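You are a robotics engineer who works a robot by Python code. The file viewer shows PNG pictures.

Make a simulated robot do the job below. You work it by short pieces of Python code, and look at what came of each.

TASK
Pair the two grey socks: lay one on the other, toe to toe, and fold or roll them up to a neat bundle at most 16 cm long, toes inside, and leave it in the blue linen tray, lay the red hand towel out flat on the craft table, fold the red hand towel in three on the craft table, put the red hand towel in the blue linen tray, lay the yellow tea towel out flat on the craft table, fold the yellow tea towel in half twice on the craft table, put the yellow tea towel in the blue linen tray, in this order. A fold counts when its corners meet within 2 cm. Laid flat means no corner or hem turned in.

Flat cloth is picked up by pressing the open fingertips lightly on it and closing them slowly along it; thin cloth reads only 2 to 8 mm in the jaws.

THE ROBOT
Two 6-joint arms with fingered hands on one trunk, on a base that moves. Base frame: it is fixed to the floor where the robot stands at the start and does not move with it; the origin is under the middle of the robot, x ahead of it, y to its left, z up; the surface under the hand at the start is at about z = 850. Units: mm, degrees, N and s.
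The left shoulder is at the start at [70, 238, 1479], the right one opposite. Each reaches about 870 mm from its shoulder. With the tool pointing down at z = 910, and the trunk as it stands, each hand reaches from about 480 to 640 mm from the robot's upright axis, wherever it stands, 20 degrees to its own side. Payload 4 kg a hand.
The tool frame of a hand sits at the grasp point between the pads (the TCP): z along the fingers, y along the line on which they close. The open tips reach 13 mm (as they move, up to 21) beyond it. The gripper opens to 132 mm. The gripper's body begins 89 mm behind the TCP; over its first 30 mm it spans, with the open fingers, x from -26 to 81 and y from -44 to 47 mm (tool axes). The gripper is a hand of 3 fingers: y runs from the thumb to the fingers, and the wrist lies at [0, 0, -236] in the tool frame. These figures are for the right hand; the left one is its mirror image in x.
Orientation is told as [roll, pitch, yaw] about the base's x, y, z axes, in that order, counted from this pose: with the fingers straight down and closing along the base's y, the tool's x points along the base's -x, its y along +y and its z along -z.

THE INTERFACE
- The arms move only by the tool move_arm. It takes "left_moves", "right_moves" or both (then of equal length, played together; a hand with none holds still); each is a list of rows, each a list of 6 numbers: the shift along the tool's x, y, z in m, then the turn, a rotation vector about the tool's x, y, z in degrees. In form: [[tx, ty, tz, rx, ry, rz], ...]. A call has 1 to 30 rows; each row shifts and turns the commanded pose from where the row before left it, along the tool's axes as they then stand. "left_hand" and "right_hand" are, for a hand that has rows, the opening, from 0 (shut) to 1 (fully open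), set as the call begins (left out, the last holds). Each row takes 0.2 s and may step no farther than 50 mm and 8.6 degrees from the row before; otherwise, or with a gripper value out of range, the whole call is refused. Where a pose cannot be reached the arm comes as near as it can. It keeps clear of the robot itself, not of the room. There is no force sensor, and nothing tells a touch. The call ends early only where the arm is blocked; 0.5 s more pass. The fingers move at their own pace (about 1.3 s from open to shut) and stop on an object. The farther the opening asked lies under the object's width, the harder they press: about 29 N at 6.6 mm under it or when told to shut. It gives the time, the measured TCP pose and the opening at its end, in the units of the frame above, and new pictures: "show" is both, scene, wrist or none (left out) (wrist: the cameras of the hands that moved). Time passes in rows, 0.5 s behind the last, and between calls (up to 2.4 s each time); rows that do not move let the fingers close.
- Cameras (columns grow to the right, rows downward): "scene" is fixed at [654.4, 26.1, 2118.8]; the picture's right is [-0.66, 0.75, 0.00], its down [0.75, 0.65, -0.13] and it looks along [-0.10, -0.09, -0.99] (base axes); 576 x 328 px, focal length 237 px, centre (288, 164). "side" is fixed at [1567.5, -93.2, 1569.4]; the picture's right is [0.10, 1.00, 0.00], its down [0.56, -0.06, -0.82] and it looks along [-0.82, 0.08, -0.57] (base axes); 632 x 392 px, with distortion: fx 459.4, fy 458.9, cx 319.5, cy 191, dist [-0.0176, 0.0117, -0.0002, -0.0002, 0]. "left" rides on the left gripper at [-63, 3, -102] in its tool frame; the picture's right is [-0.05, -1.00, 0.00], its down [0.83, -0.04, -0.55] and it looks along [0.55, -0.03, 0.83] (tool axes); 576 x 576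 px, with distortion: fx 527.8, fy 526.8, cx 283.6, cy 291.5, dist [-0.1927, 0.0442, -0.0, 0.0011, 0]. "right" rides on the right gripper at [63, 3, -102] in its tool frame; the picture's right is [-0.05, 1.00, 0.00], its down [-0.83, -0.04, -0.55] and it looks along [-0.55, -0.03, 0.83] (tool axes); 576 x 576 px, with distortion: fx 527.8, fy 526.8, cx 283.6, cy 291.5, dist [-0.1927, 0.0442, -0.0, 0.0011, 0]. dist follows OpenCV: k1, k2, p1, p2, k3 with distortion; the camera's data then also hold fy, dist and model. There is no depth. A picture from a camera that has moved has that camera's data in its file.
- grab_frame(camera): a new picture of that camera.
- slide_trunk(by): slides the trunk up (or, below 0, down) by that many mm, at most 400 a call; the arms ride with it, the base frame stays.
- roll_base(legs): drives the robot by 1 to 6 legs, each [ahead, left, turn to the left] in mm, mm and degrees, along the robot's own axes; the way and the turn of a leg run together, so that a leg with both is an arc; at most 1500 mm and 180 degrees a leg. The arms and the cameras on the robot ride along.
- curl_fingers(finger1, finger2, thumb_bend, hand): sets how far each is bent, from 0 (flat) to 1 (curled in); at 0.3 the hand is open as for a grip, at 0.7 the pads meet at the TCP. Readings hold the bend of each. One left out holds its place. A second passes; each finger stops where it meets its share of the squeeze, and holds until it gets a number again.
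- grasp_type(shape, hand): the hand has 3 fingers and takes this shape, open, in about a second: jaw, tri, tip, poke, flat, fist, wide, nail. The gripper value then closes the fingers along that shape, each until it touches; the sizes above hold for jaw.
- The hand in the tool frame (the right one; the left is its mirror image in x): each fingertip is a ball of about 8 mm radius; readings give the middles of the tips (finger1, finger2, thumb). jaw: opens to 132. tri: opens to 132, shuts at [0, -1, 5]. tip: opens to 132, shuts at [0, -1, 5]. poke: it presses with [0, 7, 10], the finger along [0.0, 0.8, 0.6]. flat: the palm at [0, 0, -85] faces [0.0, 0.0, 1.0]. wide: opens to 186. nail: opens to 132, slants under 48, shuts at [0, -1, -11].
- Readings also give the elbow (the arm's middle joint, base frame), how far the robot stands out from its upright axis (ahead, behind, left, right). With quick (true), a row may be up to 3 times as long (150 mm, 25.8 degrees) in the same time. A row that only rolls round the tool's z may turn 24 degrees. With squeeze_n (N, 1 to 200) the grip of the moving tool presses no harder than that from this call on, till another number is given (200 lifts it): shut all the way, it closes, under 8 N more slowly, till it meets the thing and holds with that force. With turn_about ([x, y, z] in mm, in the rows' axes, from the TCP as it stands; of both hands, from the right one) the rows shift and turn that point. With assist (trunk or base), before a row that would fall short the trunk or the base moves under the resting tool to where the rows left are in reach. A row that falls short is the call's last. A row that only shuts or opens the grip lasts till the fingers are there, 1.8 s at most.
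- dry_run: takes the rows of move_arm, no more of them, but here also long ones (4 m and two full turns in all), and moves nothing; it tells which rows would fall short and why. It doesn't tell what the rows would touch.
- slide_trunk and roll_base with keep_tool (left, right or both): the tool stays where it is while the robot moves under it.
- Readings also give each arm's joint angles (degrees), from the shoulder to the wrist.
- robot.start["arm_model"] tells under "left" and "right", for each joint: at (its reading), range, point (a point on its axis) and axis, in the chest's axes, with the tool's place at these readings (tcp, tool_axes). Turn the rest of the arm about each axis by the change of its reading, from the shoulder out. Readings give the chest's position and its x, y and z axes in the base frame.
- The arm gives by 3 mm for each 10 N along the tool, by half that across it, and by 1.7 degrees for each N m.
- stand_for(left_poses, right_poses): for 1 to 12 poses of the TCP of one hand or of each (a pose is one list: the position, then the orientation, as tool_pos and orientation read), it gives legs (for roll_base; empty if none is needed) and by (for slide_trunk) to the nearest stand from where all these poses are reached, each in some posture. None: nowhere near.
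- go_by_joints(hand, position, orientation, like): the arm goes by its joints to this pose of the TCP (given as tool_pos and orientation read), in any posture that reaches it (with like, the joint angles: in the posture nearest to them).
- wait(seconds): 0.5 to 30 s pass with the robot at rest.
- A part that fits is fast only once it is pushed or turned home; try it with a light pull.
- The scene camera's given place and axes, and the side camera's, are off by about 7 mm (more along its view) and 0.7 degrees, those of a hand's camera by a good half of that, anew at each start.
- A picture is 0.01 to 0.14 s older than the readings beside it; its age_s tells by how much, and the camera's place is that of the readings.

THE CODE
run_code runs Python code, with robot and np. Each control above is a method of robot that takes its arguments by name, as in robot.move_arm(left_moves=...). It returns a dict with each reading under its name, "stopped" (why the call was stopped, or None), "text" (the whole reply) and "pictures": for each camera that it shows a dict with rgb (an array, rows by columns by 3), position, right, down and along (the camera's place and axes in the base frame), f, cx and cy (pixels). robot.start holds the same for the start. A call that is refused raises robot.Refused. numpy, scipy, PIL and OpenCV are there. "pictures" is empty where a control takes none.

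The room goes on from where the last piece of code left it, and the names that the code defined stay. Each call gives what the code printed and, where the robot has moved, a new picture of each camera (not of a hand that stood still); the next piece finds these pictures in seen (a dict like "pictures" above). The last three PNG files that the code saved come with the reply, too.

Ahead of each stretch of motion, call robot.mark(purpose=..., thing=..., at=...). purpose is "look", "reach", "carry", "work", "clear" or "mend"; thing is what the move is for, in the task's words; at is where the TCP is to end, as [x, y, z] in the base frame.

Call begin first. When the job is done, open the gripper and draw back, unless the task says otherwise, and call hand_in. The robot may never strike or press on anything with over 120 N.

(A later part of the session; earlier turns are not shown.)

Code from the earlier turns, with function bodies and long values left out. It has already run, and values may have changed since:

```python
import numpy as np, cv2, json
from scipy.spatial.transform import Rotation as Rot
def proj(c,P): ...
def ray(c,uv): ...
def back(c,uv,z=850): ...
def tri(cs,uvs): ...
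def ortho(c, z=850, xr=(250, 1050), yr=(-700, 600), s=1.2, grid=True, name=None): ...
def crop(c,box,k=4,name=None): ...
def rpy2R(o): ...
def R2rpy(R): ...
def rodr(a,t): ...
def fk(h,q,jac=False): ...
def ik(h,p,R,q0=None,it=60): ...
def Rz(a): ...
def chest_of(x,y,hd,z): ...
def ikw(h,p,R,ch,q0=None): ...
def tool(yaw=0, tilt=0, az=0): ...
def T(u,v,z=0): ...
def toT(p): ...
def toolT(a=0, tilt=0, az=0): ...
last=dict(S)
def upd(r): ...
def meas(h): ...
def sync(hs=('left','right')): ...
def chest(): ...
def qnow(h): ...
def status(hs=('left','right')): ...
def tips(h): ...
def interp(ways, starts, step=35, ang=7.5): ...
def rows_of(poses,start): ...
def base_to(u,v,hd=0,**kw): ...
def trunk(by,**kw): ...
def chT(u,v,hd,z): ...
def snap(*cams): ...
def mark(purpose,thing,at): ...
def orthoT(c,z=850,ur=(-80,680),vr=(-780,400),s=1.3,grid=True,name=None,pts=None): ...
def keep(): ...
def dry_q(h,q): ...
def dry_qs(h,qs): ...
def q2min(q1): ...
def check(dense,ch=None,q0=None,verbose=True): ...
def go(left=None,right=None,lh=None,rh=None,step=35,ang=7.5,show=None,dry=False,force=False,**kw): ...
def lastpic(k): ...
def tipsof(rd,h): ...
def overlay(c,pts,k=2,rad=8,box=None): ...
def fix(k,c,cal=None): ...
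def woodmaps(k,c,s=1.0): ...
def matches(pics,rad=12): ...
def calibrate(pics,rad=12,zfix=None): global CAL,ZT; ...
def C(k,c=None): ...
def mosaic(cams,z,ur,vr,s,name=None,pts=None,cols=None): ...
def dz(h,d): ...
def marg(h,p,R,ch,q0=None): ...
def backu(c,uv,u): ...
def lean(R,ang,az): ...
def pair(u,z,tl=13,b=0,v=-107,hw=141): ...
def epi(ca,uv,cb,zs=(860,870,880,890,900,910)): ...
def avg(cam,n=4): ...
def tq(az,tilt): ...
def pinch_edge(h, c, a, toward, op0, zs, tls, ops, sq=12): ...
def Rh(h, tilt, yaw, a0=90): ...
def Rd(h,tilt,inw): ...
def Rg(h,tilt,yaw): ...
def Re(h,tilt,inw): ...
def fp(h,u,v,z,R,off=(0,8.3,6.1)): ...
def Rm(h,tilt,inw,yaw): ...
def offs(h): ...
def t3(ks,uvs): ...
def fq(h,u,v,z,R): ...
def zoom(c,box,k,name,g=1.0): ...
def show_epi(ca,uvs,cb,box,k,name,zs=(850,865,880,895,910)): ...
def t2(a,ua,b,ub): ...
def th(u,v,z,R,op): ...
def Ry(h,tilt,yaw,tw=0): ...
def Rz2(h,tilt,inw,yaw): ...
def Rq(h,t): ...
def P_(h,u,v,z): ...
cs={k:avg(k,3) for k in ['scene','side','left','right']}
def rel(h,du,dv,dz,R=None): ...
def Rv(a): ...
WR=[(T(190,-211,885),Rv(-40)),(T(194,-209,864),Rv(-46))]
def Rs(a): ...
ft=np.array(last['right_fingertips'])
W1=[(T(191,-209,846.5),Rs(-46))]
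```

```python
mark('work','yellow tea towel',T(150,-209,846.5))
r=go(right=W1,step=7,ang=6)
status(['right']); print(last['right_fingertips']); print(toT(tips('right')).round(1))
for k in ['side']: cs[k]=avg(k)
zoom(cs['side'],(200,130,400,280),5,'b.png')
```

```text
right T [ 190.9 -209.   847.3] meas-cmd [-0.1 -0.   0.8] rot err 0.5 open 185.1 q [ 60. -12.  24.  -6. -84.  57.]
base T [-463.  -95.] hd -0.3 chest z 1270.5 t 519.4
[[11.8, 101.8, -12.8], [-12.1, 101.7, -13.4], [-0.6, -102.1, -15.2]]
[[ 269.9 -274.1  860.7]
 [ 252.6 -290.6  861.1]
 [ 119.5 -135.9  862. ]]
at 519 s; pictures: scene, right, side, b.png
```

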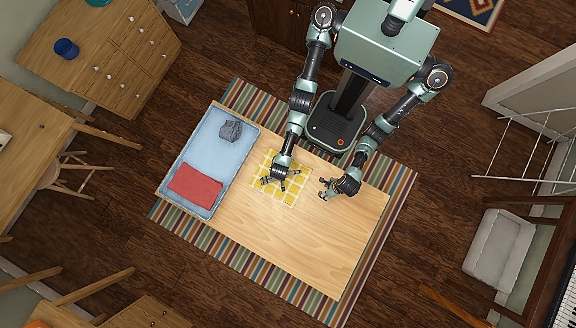

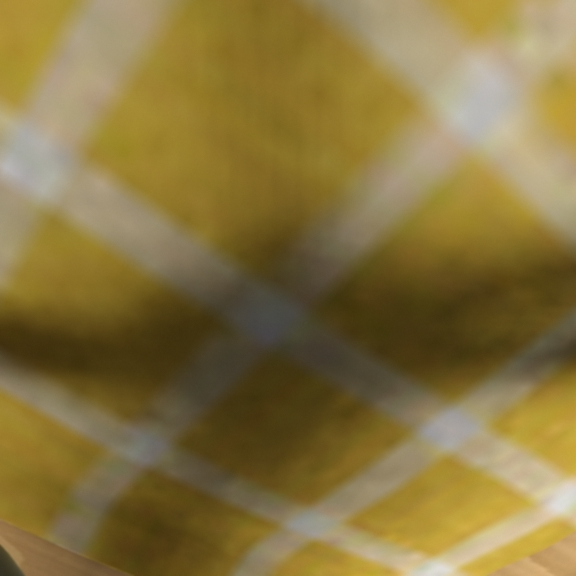

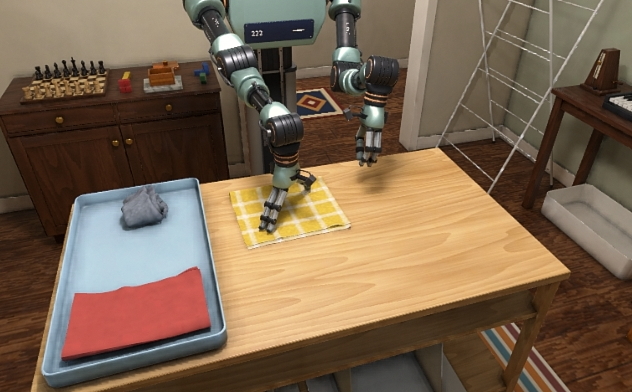

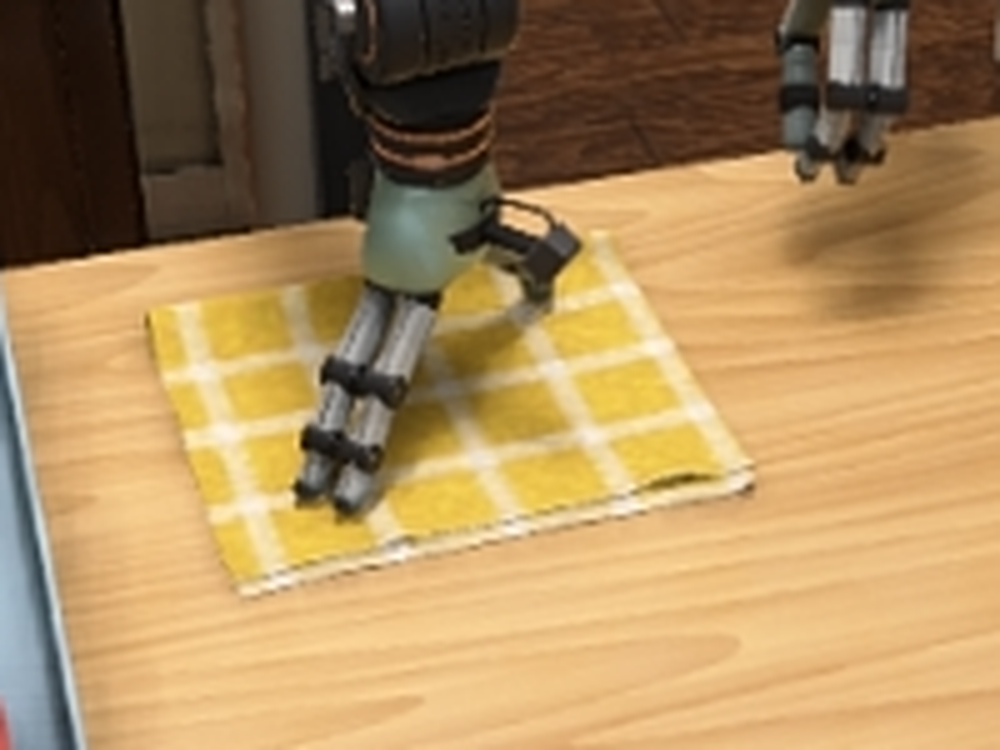

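```python
W=[(T(191,-209,844),Rs(-46)),(T(189,-209,844),Rs(-16))]
r=go(right=W,step=7,ang=5)
status(['right']); print(last['right_fingertips']); print(toT(tips('right')).round(1))
for k in ['scene','side']: cs[k]=avg(k)
zoom(cs['side'],(200,130,400,280),5,'b.png')
mosaic([cs['scene'],cs['side']],853,(-20,400),(-420,0),1.5,name='c.png',pts=toT(tips('right')))
```

```text
right T [ 189.2 -208.9  845.8] meas-cmd [0.1 0.1 1.8] rot err 0.8 open 185.7 q [ 58. -12.  27.  -6. -85.  27.]
base T [-463.  -95.] hd -0.3 chest z 1270.5 t 521.0
[[11.8, 101.8, -12.8], [-12.1, 101.7, -13.4], [0.3, -102.4, -16.2]]
[[ 289.9 -226.5  860.3]
 [ 283.  -249.4  860.7]
 [  90.8 -179.6  860.4]]
at 521 s; pictures: scene, right, side, b.png, c.png
```

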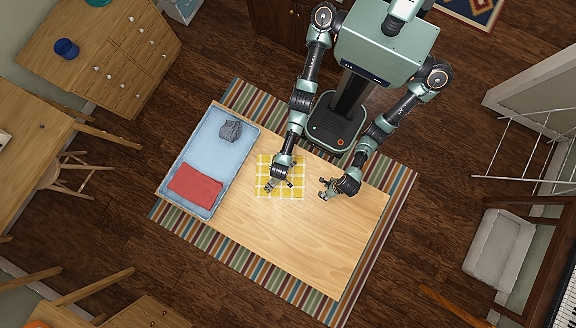

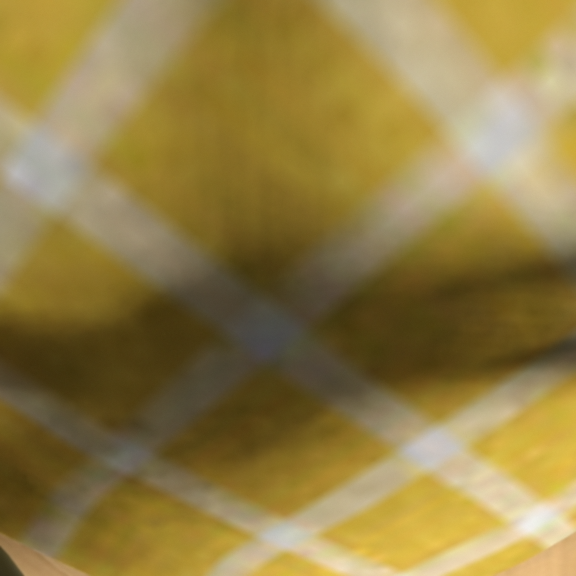

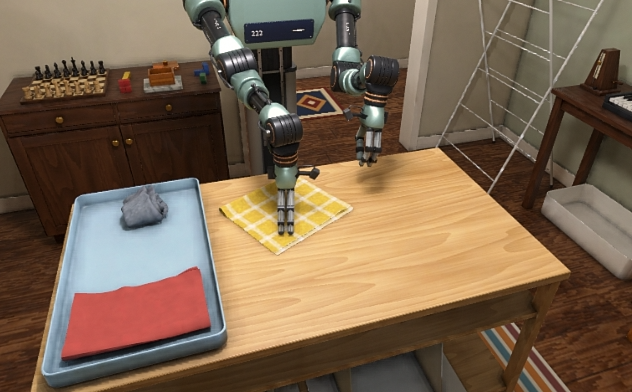

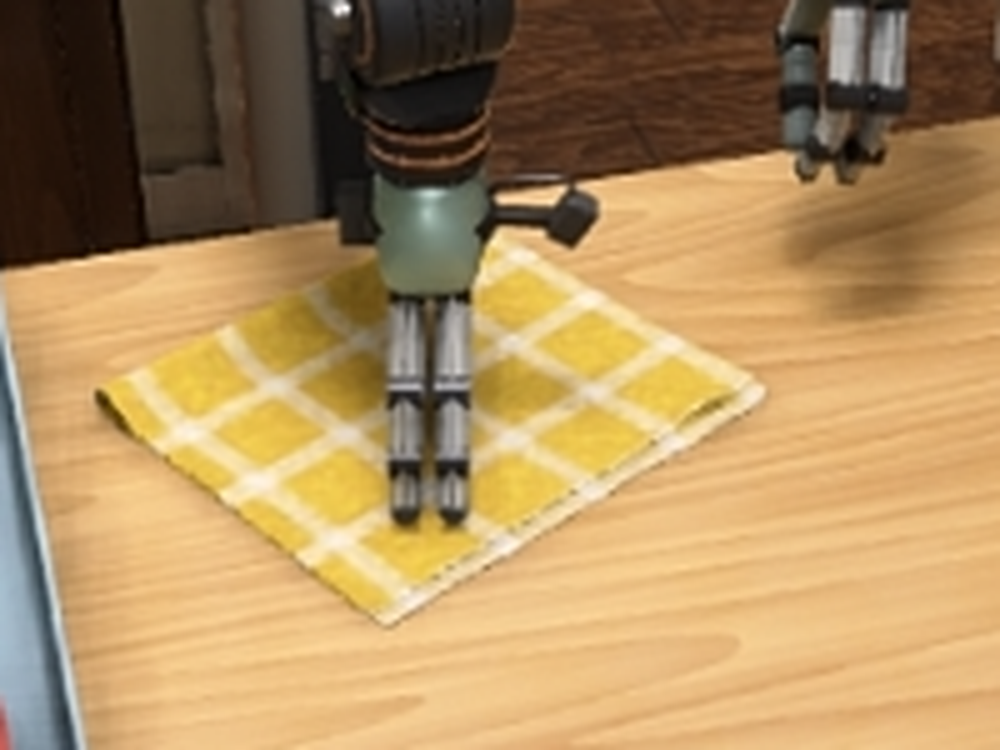

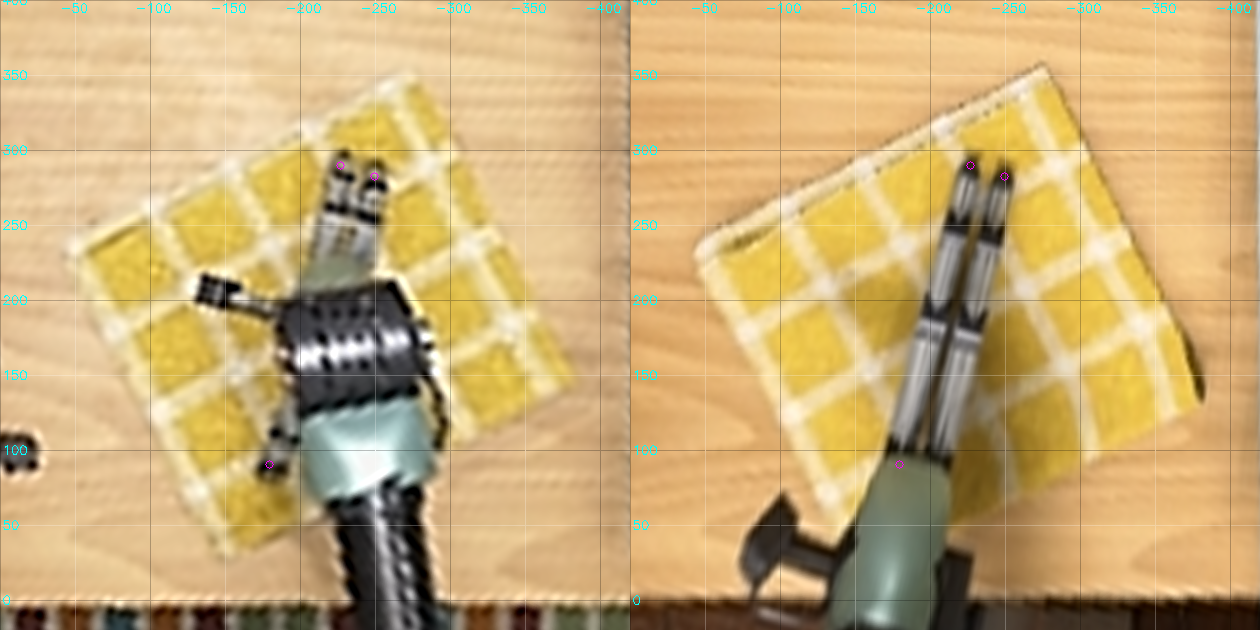

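```python
W=[(T(186,-209,844.2),Rs(14)),(T(169,-209,844.8),Rs(30)),(T(143,-209,845.2),Rs(46))]
r=go(right=W,step=9,ang=5.4)
status(['right']); print(last['right_fingertips']); print(toT(tips('right')).round(1))
for k in ['scene','side']: cs[k]=avg(k)
zoom(cs['side'],(200,130,400,280),5,'b.png')
mosaic([cs['scene'],cs['side']],853,(-40,380),(-420,0),1.5,name='c.png',pts=toT(tips('right')))
```

```text
right T [ 146.3 -207.8  845.7] meas-cmd [3.  1.8 0.5] rot err 0.3 open 185.5 q [ 43. -14.  54.  -9. -98. -38.]
base T [-463.  -95.] hd -0.3 chest z 1270.8 t 524.5
[[11.8, 101.8, -12.8], [-12.1, 101.7, -13.4], [0.3, -102.4, -16.2]]
[[ 208.8 -126.8  859.6]
 [ 225.9 -143.6  860.2]
 [  74.5 -281.1  860.8]]
at 525 s; pictures: scene, right, side, b.png, c.png
```

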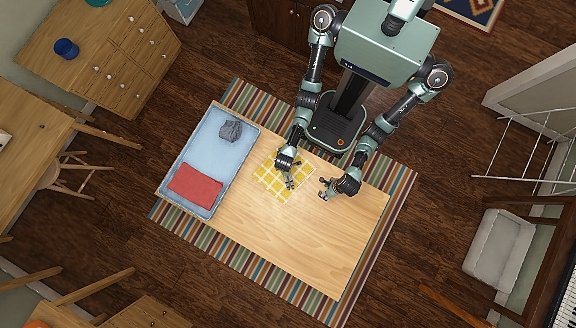

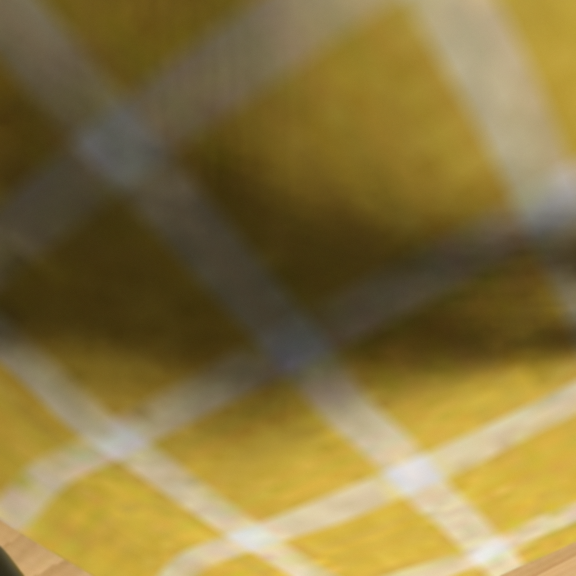

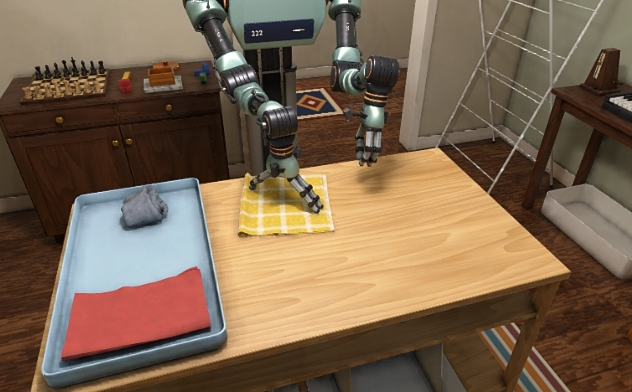

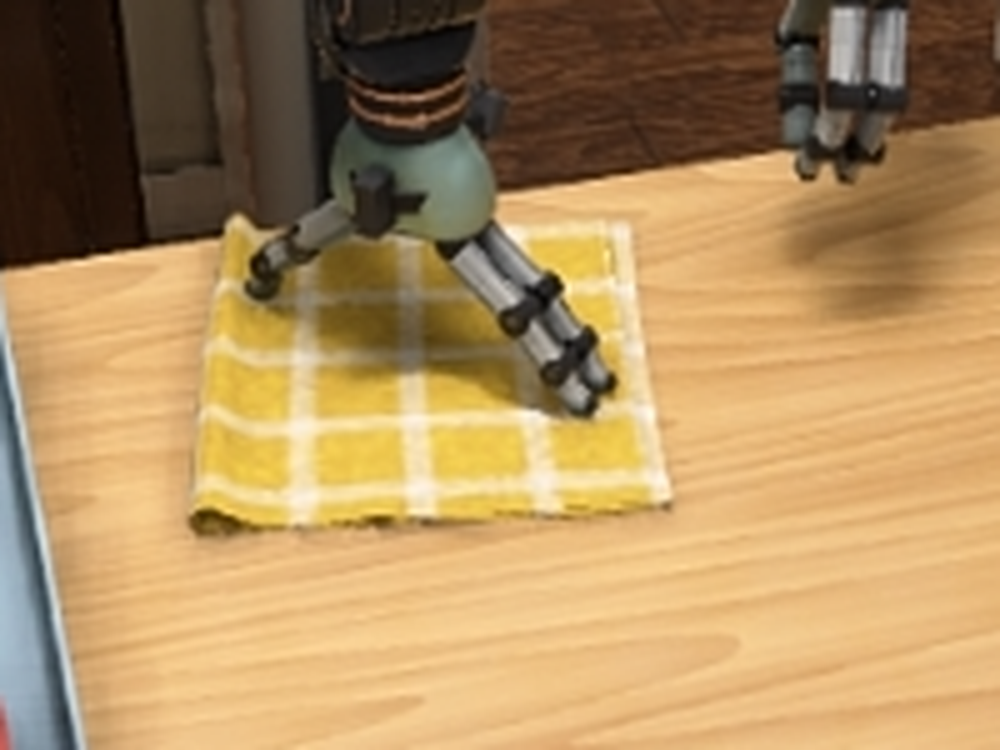

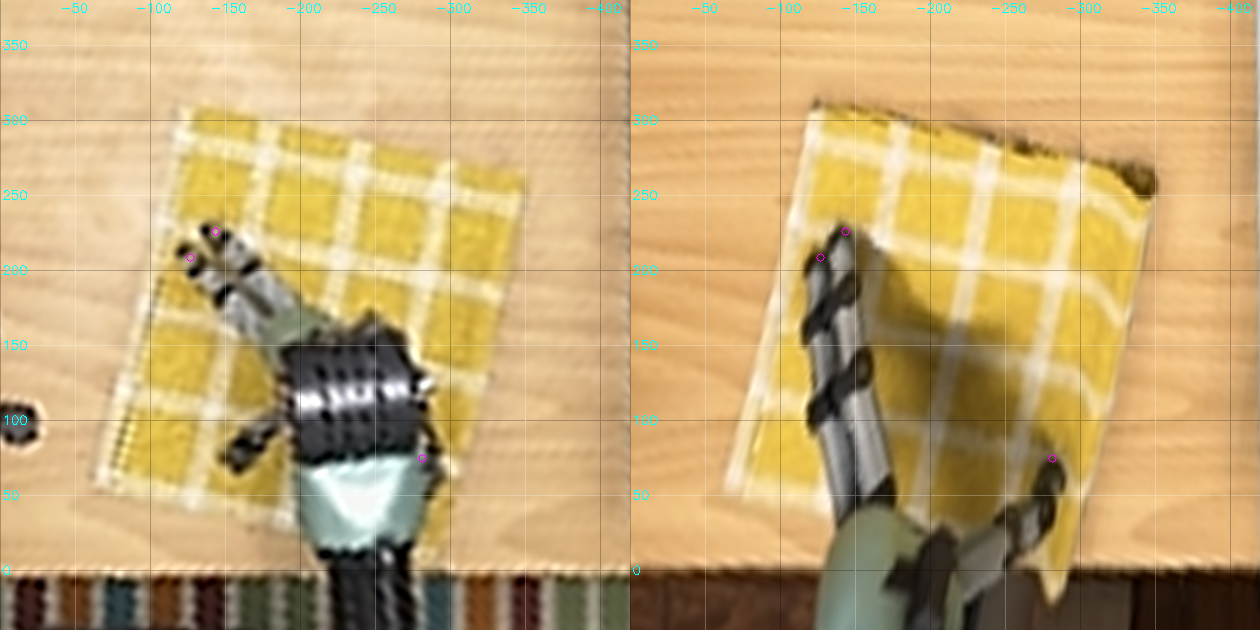

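```python
def Rs2(a): return Rv(a)@Rot.from_euler('x',0.1,degrees=True).as_matrix()
print((np.array(last['right_fingertips'])@Rs2(46).T)[:,2])
W=[(T(142,-209,844.6),Rs2(47)),(T(131,-211,844.6),Rs2(61))]
r=go(right=W,step=9,ang=2.9)
status(['right']); print(last['right_fingertips']); print(toT(tips('right')).round(1))
for k in ['scene','side']: cs[k]=avg(k)
zoom(cs['side'],(200,130,400,280),5,'b.png')
mosaic([cs['scene'],cs['side']],853,(-40,380),(-420,0),1.5,name='c.png',pts=toT(tips('right')))
```

```text
[12.62230608 13.2224797  16.37869695]
right T [ 133.5 -210.3  845.5] meas-cmd [2.3 1.2 0.9] rot err 1.0 open 186.0 q [  40.  -14.   58.  -10. -100.  -53.]
base T [-463.  -95.] hd -0.3 chest z 1270.8 t 526.0
[[11.7, 103.2, -13.4], [-11.8, 103.5, -12.5], [0.3, -102.4, -16.2]]
[[ 174.4 -115.   860. ]
 [ 194.9 -126.3  859.1]
 [  82.5 -299.3  860.6]]
at 526 s; pictures: scene, right, side, b.png, c.png
```

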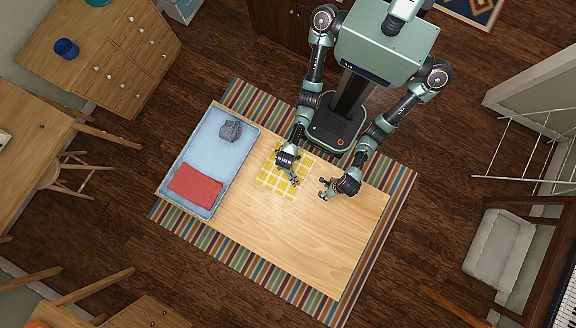

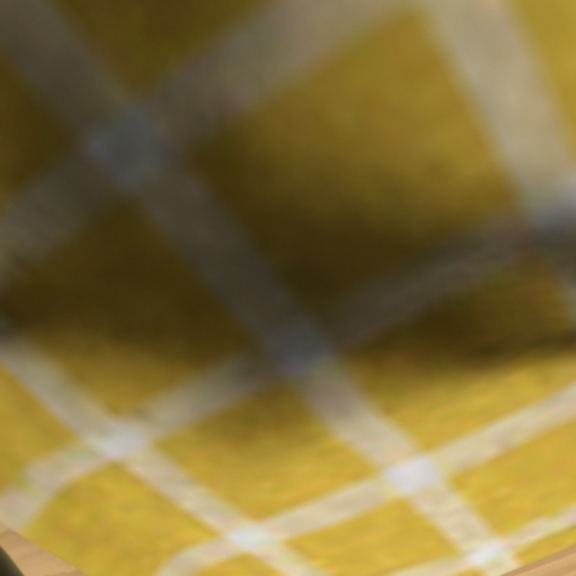

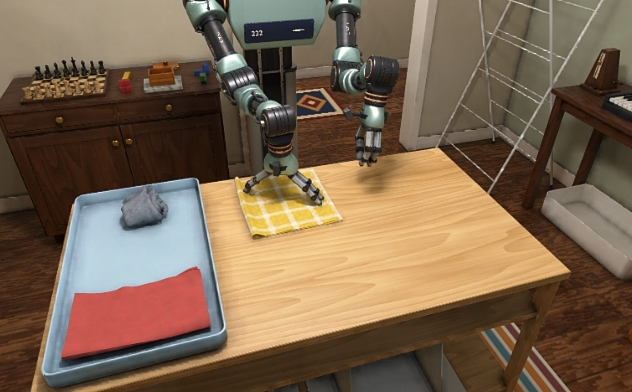

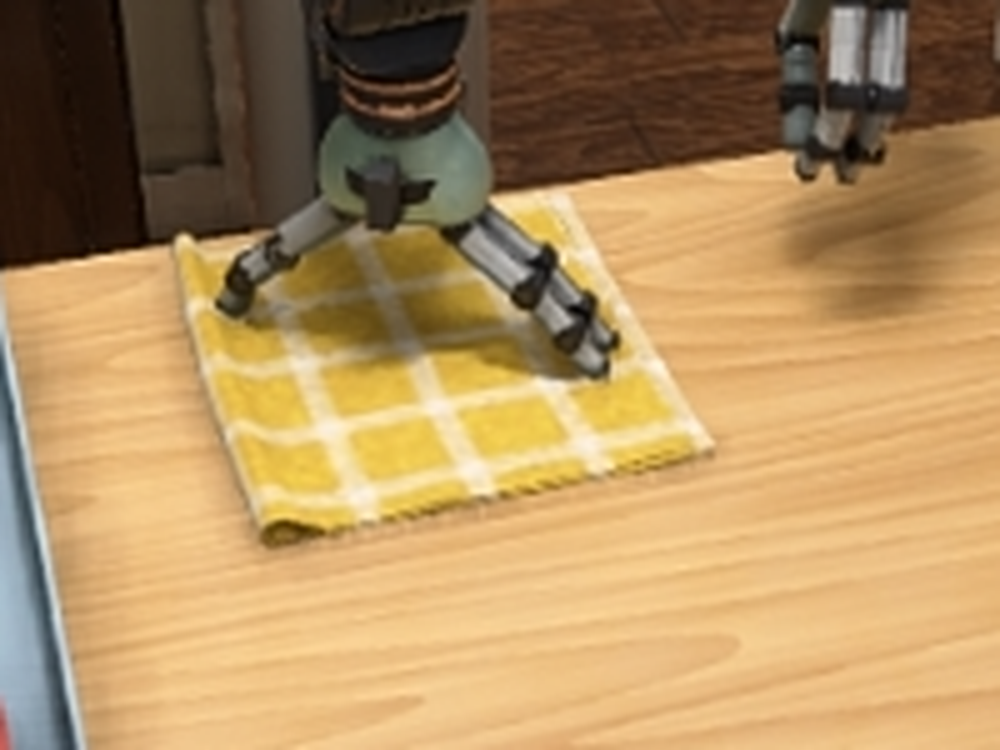

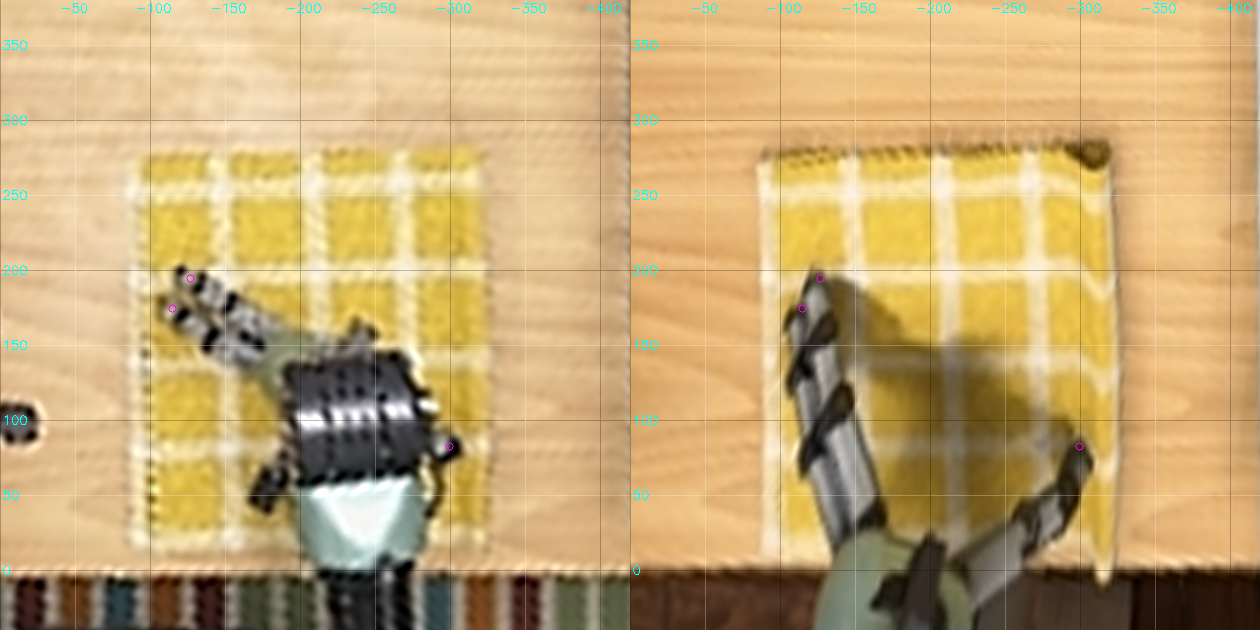

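```python
W=[(T(131,-211,860),Rs2(61)),(T(128,-208,925),Rg('right',18,48))]
mark('clear','yellow tea towel',W[-1][0])
r=go(right=W,step=[12,25],ang=7.5)
mark('reach','yellow tea towel',T(40,-122,870))
base_to(-560,-211,0)
status()
for k in ['scene','side','left','right']: cs[k]=avg(k)
zoom(cs['side'],(200,130,400,280),5,'b.png')
mosaic([cs['scene'],cs['side'],cs['left'],cs['right']],853,(-40,320),(-390,-30),1.8,name='c.png',cols=2)
```

```text
left T [  47.1 -102.5  945.8] meas-cmd [0. 0. 0.] rot err 0.0 open 26.2 q [  39.  -11.   79.    3. -108.    7.]
right T [  32.6 -323.   924.4] meas-cmd [0. 0. 0.] rot err 0.0 open 185.9 q [  33.  -11.   85.    3. -106.  -42.]
base T [-558. -212.] hd -0.4 chest z 1270.4 t 529.5
at 530 s; pictures: scene, right, left, side, b.png, c.png
```

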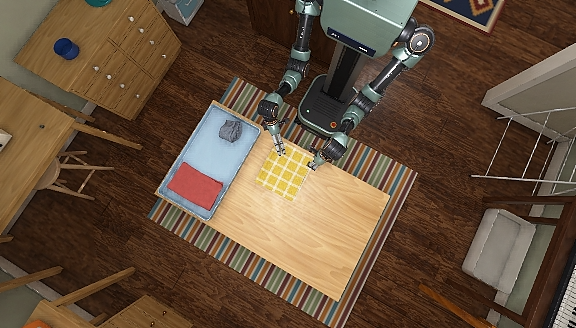

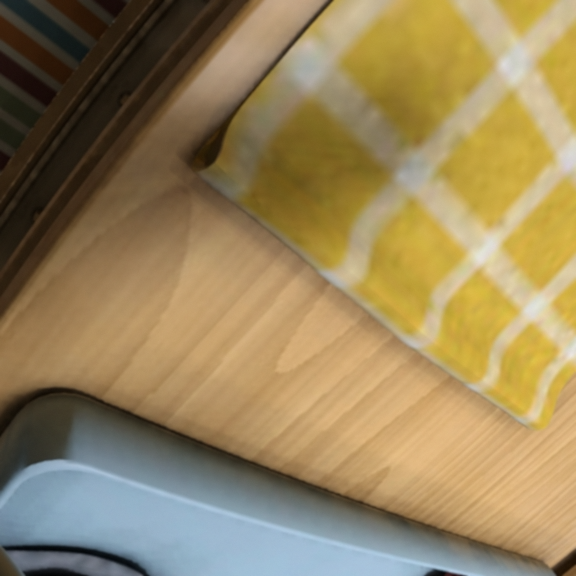

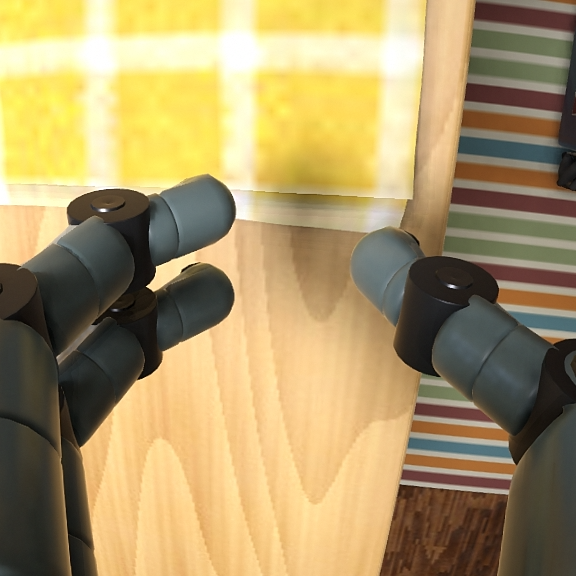

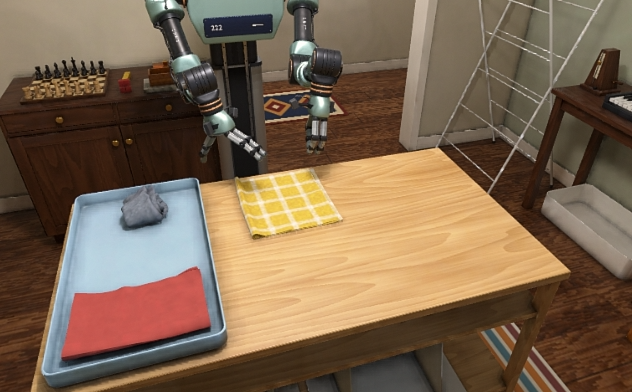

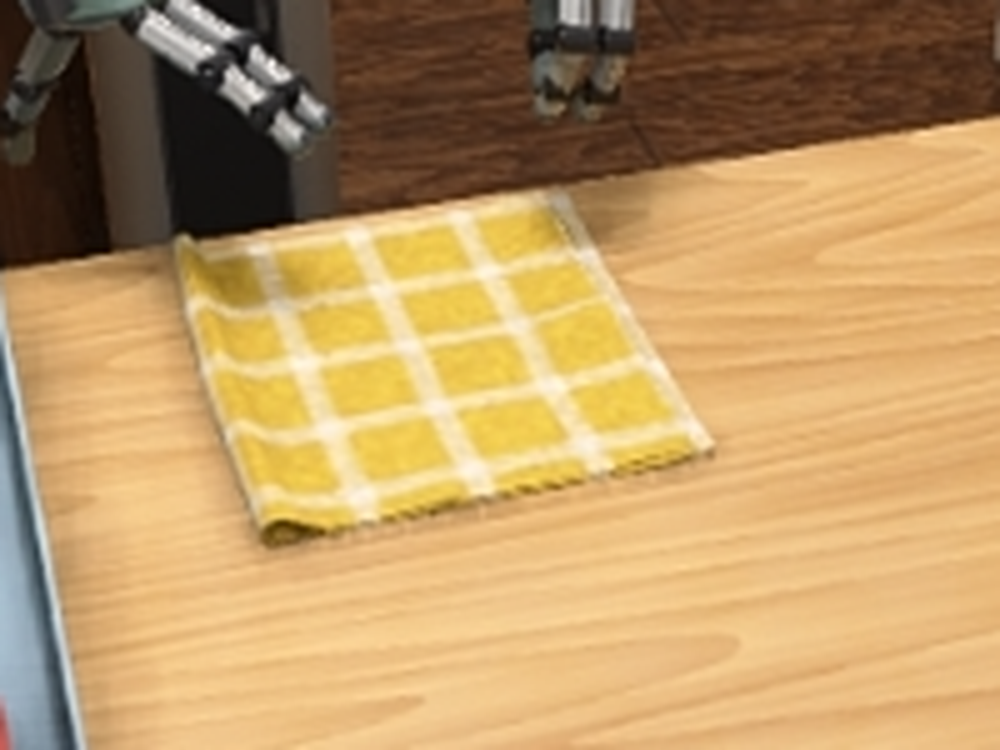

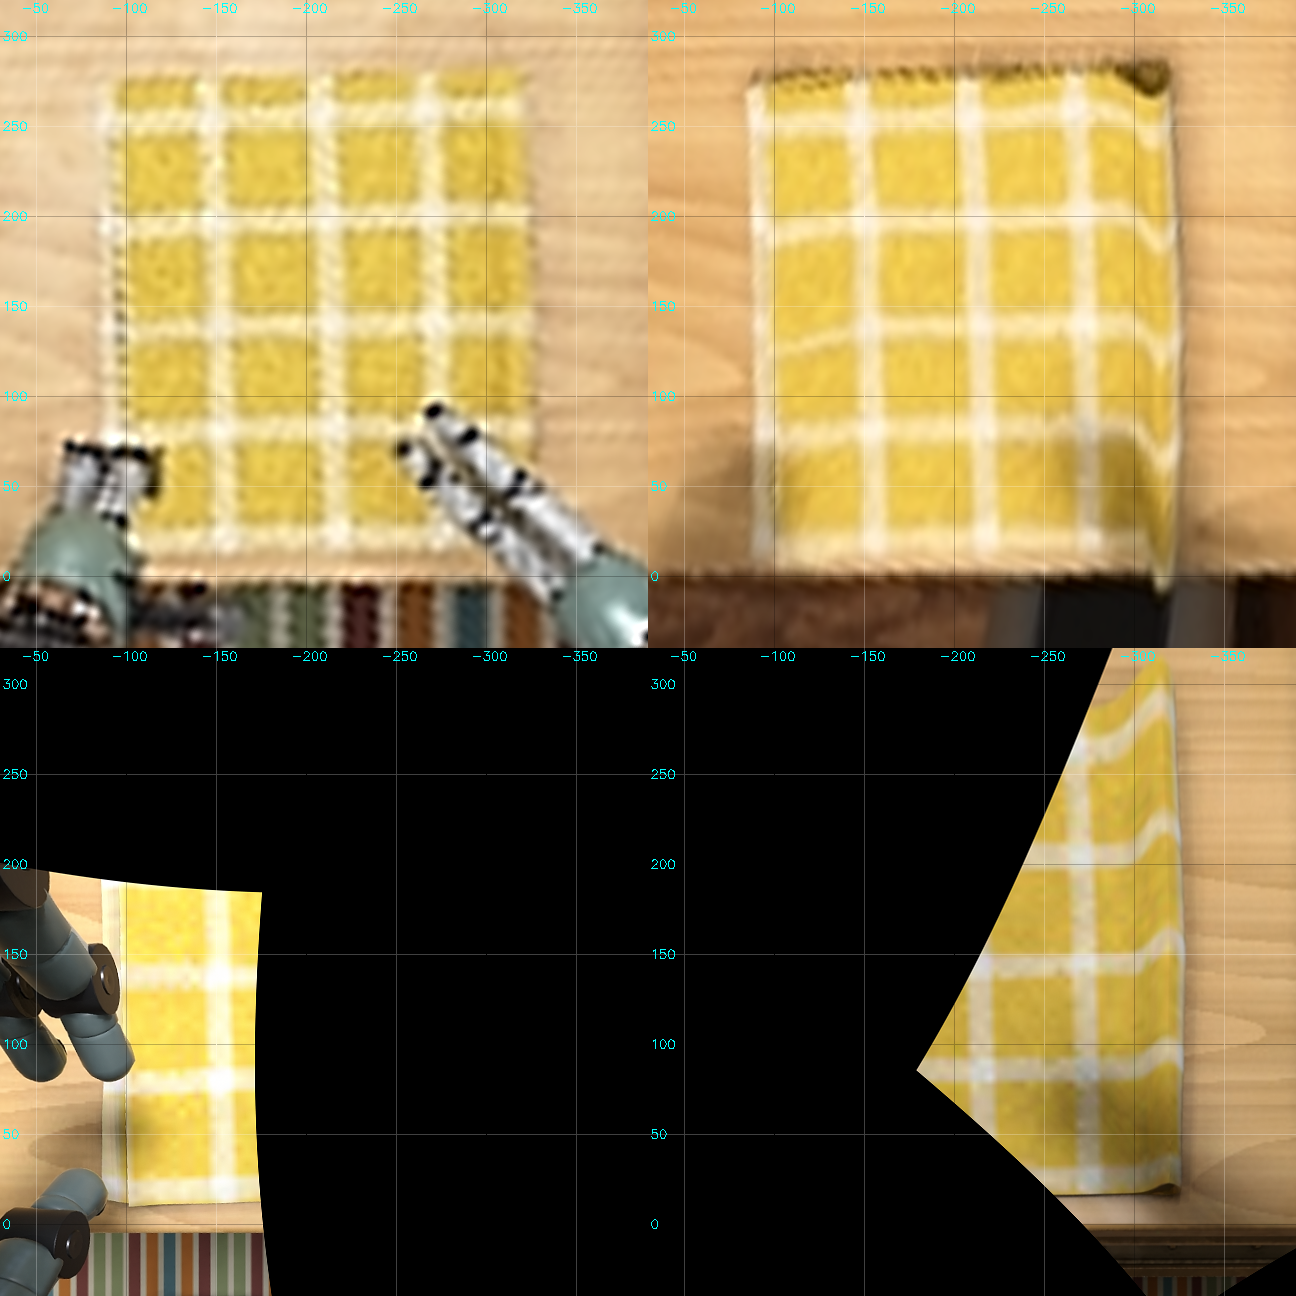

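```python
RL=Rg('left',45,36); RR=Rg('right',45,36)
WL=[fq('left',38,-122,922,RL)]; WR=[fq('right',42,-314,922,RR)]
mark('reach','yellow tea towel',WL[0][0])
r=go(left=WL,right=WR,step=25,ang=8,squeeze_n=30)
upd(robot.curl_fingers(finger1=.7,finger2=.7,thumb_bend=.2,hand='left'))
upd(robot.curl_fingers(finger1=.7,finger2=.7,thumb_bend=.2,hand='right'))
status()
for h in ('left','right'): print(h,last[h+'_fingertips'],toT(tips(h)).round(1).tolist())
for k in ['scene','side','left','right']: cs[k]=avg(k)
mosaic([cs['left'],cs['right']],854,(-40,200),(-370,-50),2,name='c.png',pts=np.vstack([toT(tips('left')),toT(tips('right'))]))
```

```text
left 6 rows; bad [(1, 'body1.1'), (2, 'body2.7'), (3, 'body3.8'), (4, 'body3.0'), (5, 'body1.5')] qmin [  12.  -14.   88.    1. -107.  -35.] qmax [ 33. -11. 107.  15. -82.  -0.]
right 6 rows; bad [] qmin [  12.  -10.   92.    7. -104.  -40.] qmax [ 28.  -6. 106.  20. -81. -33.]
left hand would fall short: row 4, 5, 6 (row 4: the arm would meet the robot's body; short by 5.0 mm and 8.0 degrees; another posture of the arm reaches the last pose; with assist the robot looks for a place from which the rows are in reach)
left fingertips at the last pose, as now bent (base frame): [[434.0, -46.0, 931.0], [444.0, -24.0, 931.0], [410.0, -22.0, 901.0]]
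right fingertips at the last pose, as now bent (base frame): [[499.0, -173.0, 1003.0], [516.0, -190.0, 1003.0], [410.0, -290.0, 861.0]]
Traceback (most recent call last):
  File "code211", line 4, in <module>
    r=go(left=WL,right=WR,step=25,ang=8,squeeze_n=30)
  File "code11", line 24, in go
    raise RuntimeError('dry run falls short; nothing moved')
RuntimeError: dry run falls short; nothing moved
at 530 s; pictures: scene, side
```

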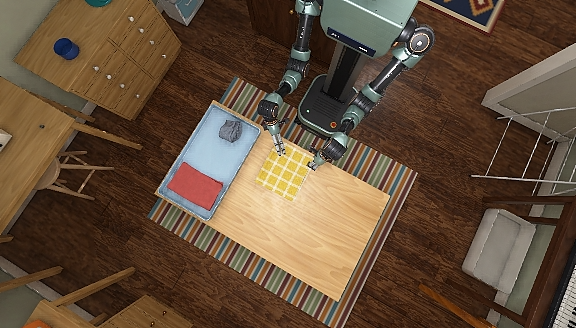

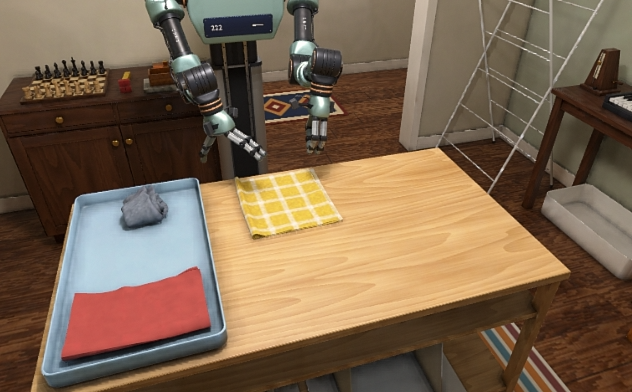

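```python
ch=chest()
for t,y in [(45,36),(45,42),(45,46),(42,46),(48,42)]:
    out=[]
    for h,v in (('left',-117),('right',-305)):
        R=Rg(h,t,y)
        out.append([marg(h,*fq(h,u,v,z,R),ch)['body'] for u,z in ((40,922),(40,861),(-5,861),(5,900))])
    R=Rg('left',t,y); th=toT(T(40,-120,861)+R@np.array([0,-96,-9]))
    print(t,y,out,th.round(0))
```

```text
45 36 [[-0.3, 1.0, -0.8, -1.4], [1.6, 2.5, 1.1, 0.6]] [-20. -76. 799.]
45 42 [[3.3, 4.0, 2.9, 2.5], [5.0, 5.5, 4.6, 4.4]] [-15. -70. 799.]
45 46 [[5.3, 5.8, 5.0, 4.8], [7.0, 7.2, 6.7, 6.6]] [-12. -67. 799.]
42 46 [[4.1, 4.7, 3.7, 3.4], [5.7, 6.1, 5.4, 5.2]] [-14. -64. 803.]
48 42 [[4.4, 5.0, 4.1, 3.8], [6.1, 6.5, 5.9, 5.7]] [-13. -73. 796.]
at 530 s; pictures: none, as the robot has not moved
```

```python
RL=Rg('left',44,42); RR=Rg('right',45,38)
WL=[fq('left',48,-104,935,Rg('left',28,48)),fq('left',37,-122,920,RL)]
WR=[fq('right',40,-319,926,Rg('right',33,43)),fq('right',42,-313,920,RR)]
mark('reach','yellow tea towel',WL[-1][0])
r=go(left=WL,right=WR,step=25,ang=8.3,squeeze_n=30)
upd(robot.curl_fingers(finger1=.7,finger2=.7,thumb_bend=.2,hand='left'))
upd(robot.curl_fingers(finger1=.7,finger2=.7,thumb_bend=.2,hand='right'))
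status()
for h in ('left','right'): print(h,last[h+'_fingertips'],toT(tips(h)).round(1).tolist())
for k in ['scene','side','left','right']: cs[k]=avg(k)
mosaic([cs['left'],cs['right']],854,(-40,200),(-370,-50),2,name='c.png',pts=np.vstack([toT(tips('left')),toT(tips('right'))]))
```

```text
left T [  28.7 -115.4  917.2] meas-cmd [ 2.8 -0.1 -3.4] rot err 0.3 open 82.9 q [ 15.  -6. 101.  22. -83. -38.]
right T [  30.4 -318.8  919.7] meas-cmd [ 0.6  1.6 -0.2] rot err 0.3 open 104.4 q [ 14.  -5. 102.  21. -80. -35.]
base T [-558. -212.] hd -0.4 chest z 1270.5 t 535.1
left [[-11.6, 7.9, 4.8], [11.8, 7.5, 4.5], [-0.8, -88.3, -3.2]] [[27.6, -130.1, 919.2], [42.9, -112.3, 919.2], [-20.8, -71.9, 858.3]]
right [[12.1, 33.9, 11.5], [-12.5, 32.8, 11.1], [0.0, -85.7, -1.6]] [[48.3, -289.6, 935.6], [62.6, -309.7, 935.0], [-18.5, -356.5, 860.2]]
at 535 s; pictures: scene, right, left, side, c.png
```

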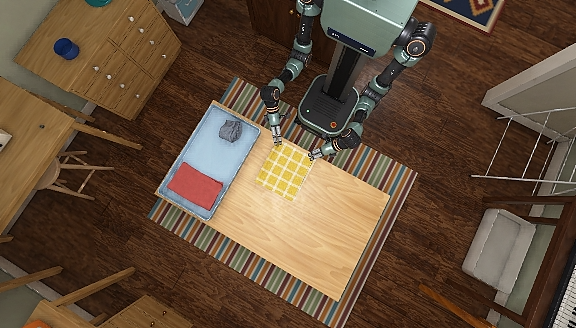

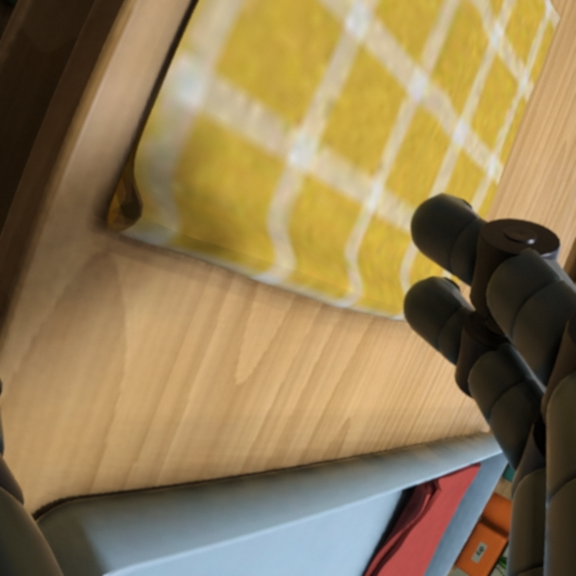

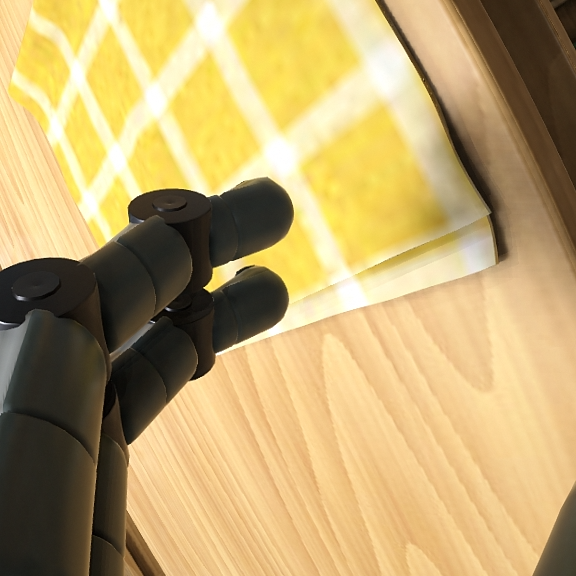

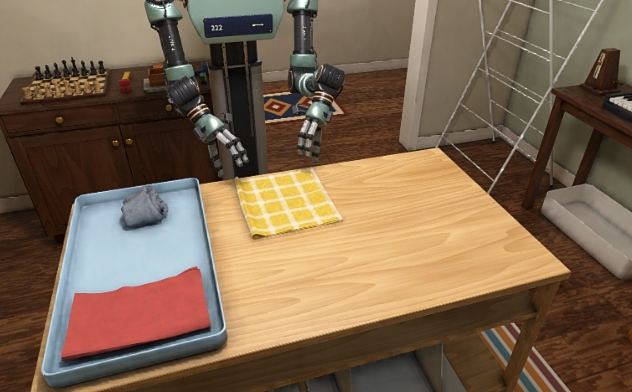

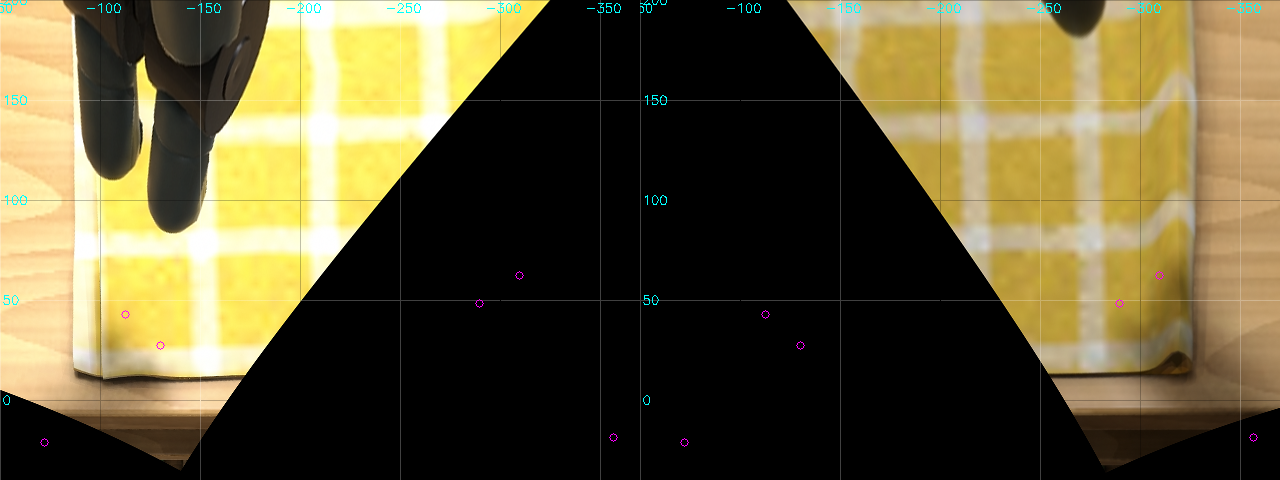

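```python
upd(robot.wait(seconds=0.5))
for h in ('left','right'): print(h,last[h+'_fingertips'],toT(tips(h)).round(1).tolist(),offs(h).round(1))
```

```text
left [[-11.6, 7.9, 4.8], [11.8, 7.5, 4.5], [-0.8, -88.3, -3.2]] [[27.6, -130.1, 919.2], [42.9, -112.3, 919.2], [-20.8, -71.9, 858.3]] [ 2.7 -0.7 -3.4]
right [[11.4, 8.9, 6.4], [-11.8, 9.7, 5.8], [-0.4, -87.1, -1.8]] [[31.9, -303.1, 921.5], [46.3, -321.3, 922.4], [-19.2, -357.4, 859.4]] [ 0.9  1.5 -0.2]
at 536 s; pictures: scene, right, side
```

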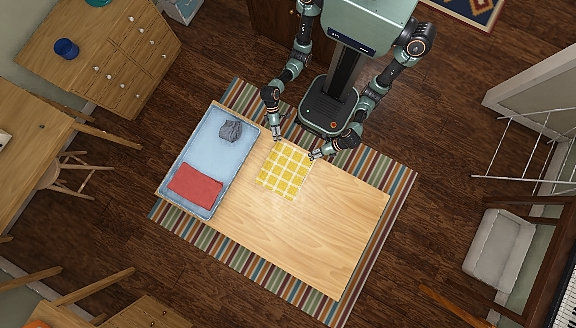

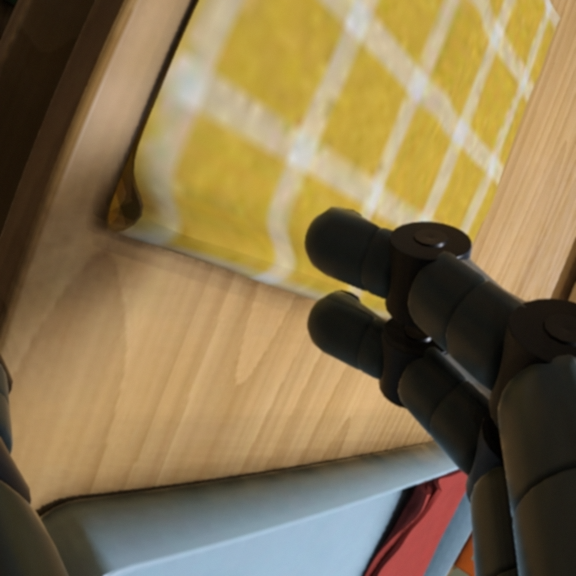

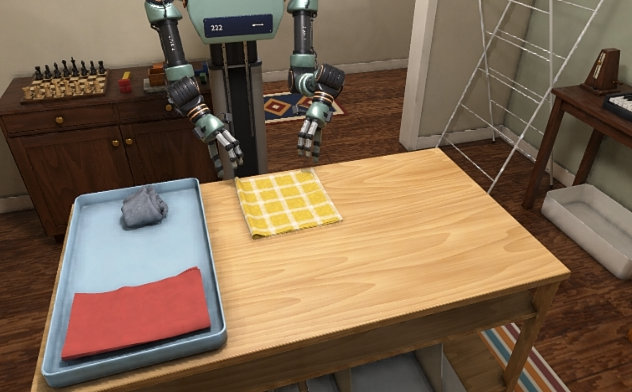

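```python
def fmid(h): return toT(tips(h))[:2].mean(0)
def fto(h,u,v,z,R=None):
    d=np.array([u,v,z])-fmid(h); return rel(h,*d,R)
WL=[fto('left',38,-123,884),fto('left',38,-123,872)]
WR=[fto('right',40,-311,880),fto('right',40,-303,859.3)]
mark('reach','yellow tea towel',WR[-1][0])
r=go(left=WL,right=WR,step=[22,6])
status()
for h in ('left','right'): print(h,last[h+'_fingertips'],toT(tips(h)).round(1).tolist())
for k in ['scene','side','left','right']: cs[k]=avg(k)
zoom(cs['side'],(200,130,400,280),5,'b.png')
mosaic([cs['left'],cs['right']],854,(-40,200),(-370,-50),2,name='c.png',pts=np.vstack([toT(tips('left')),toT(tips('right'))]))
```

```text
left T [  31.2 -115.7  869.9] meas-cmd [ 2.4  1.3 -3.5] rot err 0.3 open 82.9 q [ 13.  -6.  95.  23. -75. -42.]
right T [  30.6 -311.3  856.9] meas-cmd [ 0.3 -0.2 -0.4] rot err 0.4 open 83.3 q [ 11.  -6.  95.  22. -70. -39.]
base T [-558. -212.] hd -0.4 chest z 1270.5 t 537.8
left [[-11.6, 7.9, 4.8], [11.8, 7.5, 4.5], [-0.8, -88.3, -3.2]] [[30.2, -130.4, 871.9], [45.5, -112.6, 871.9], [-18.2, -72.2, 811.0]]
right [[12.1, 9.3, 5.6], [-12.1, 9.1, 5.1], [0.0, -89.3, -3.7]] [[31.5, -295.3, 859.6], [46.0, -314.7, 859.7], [-21.4, -351.4, 796.3]]
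at 538 s; pictures: scene, right, left, side, b.png, c.png
```

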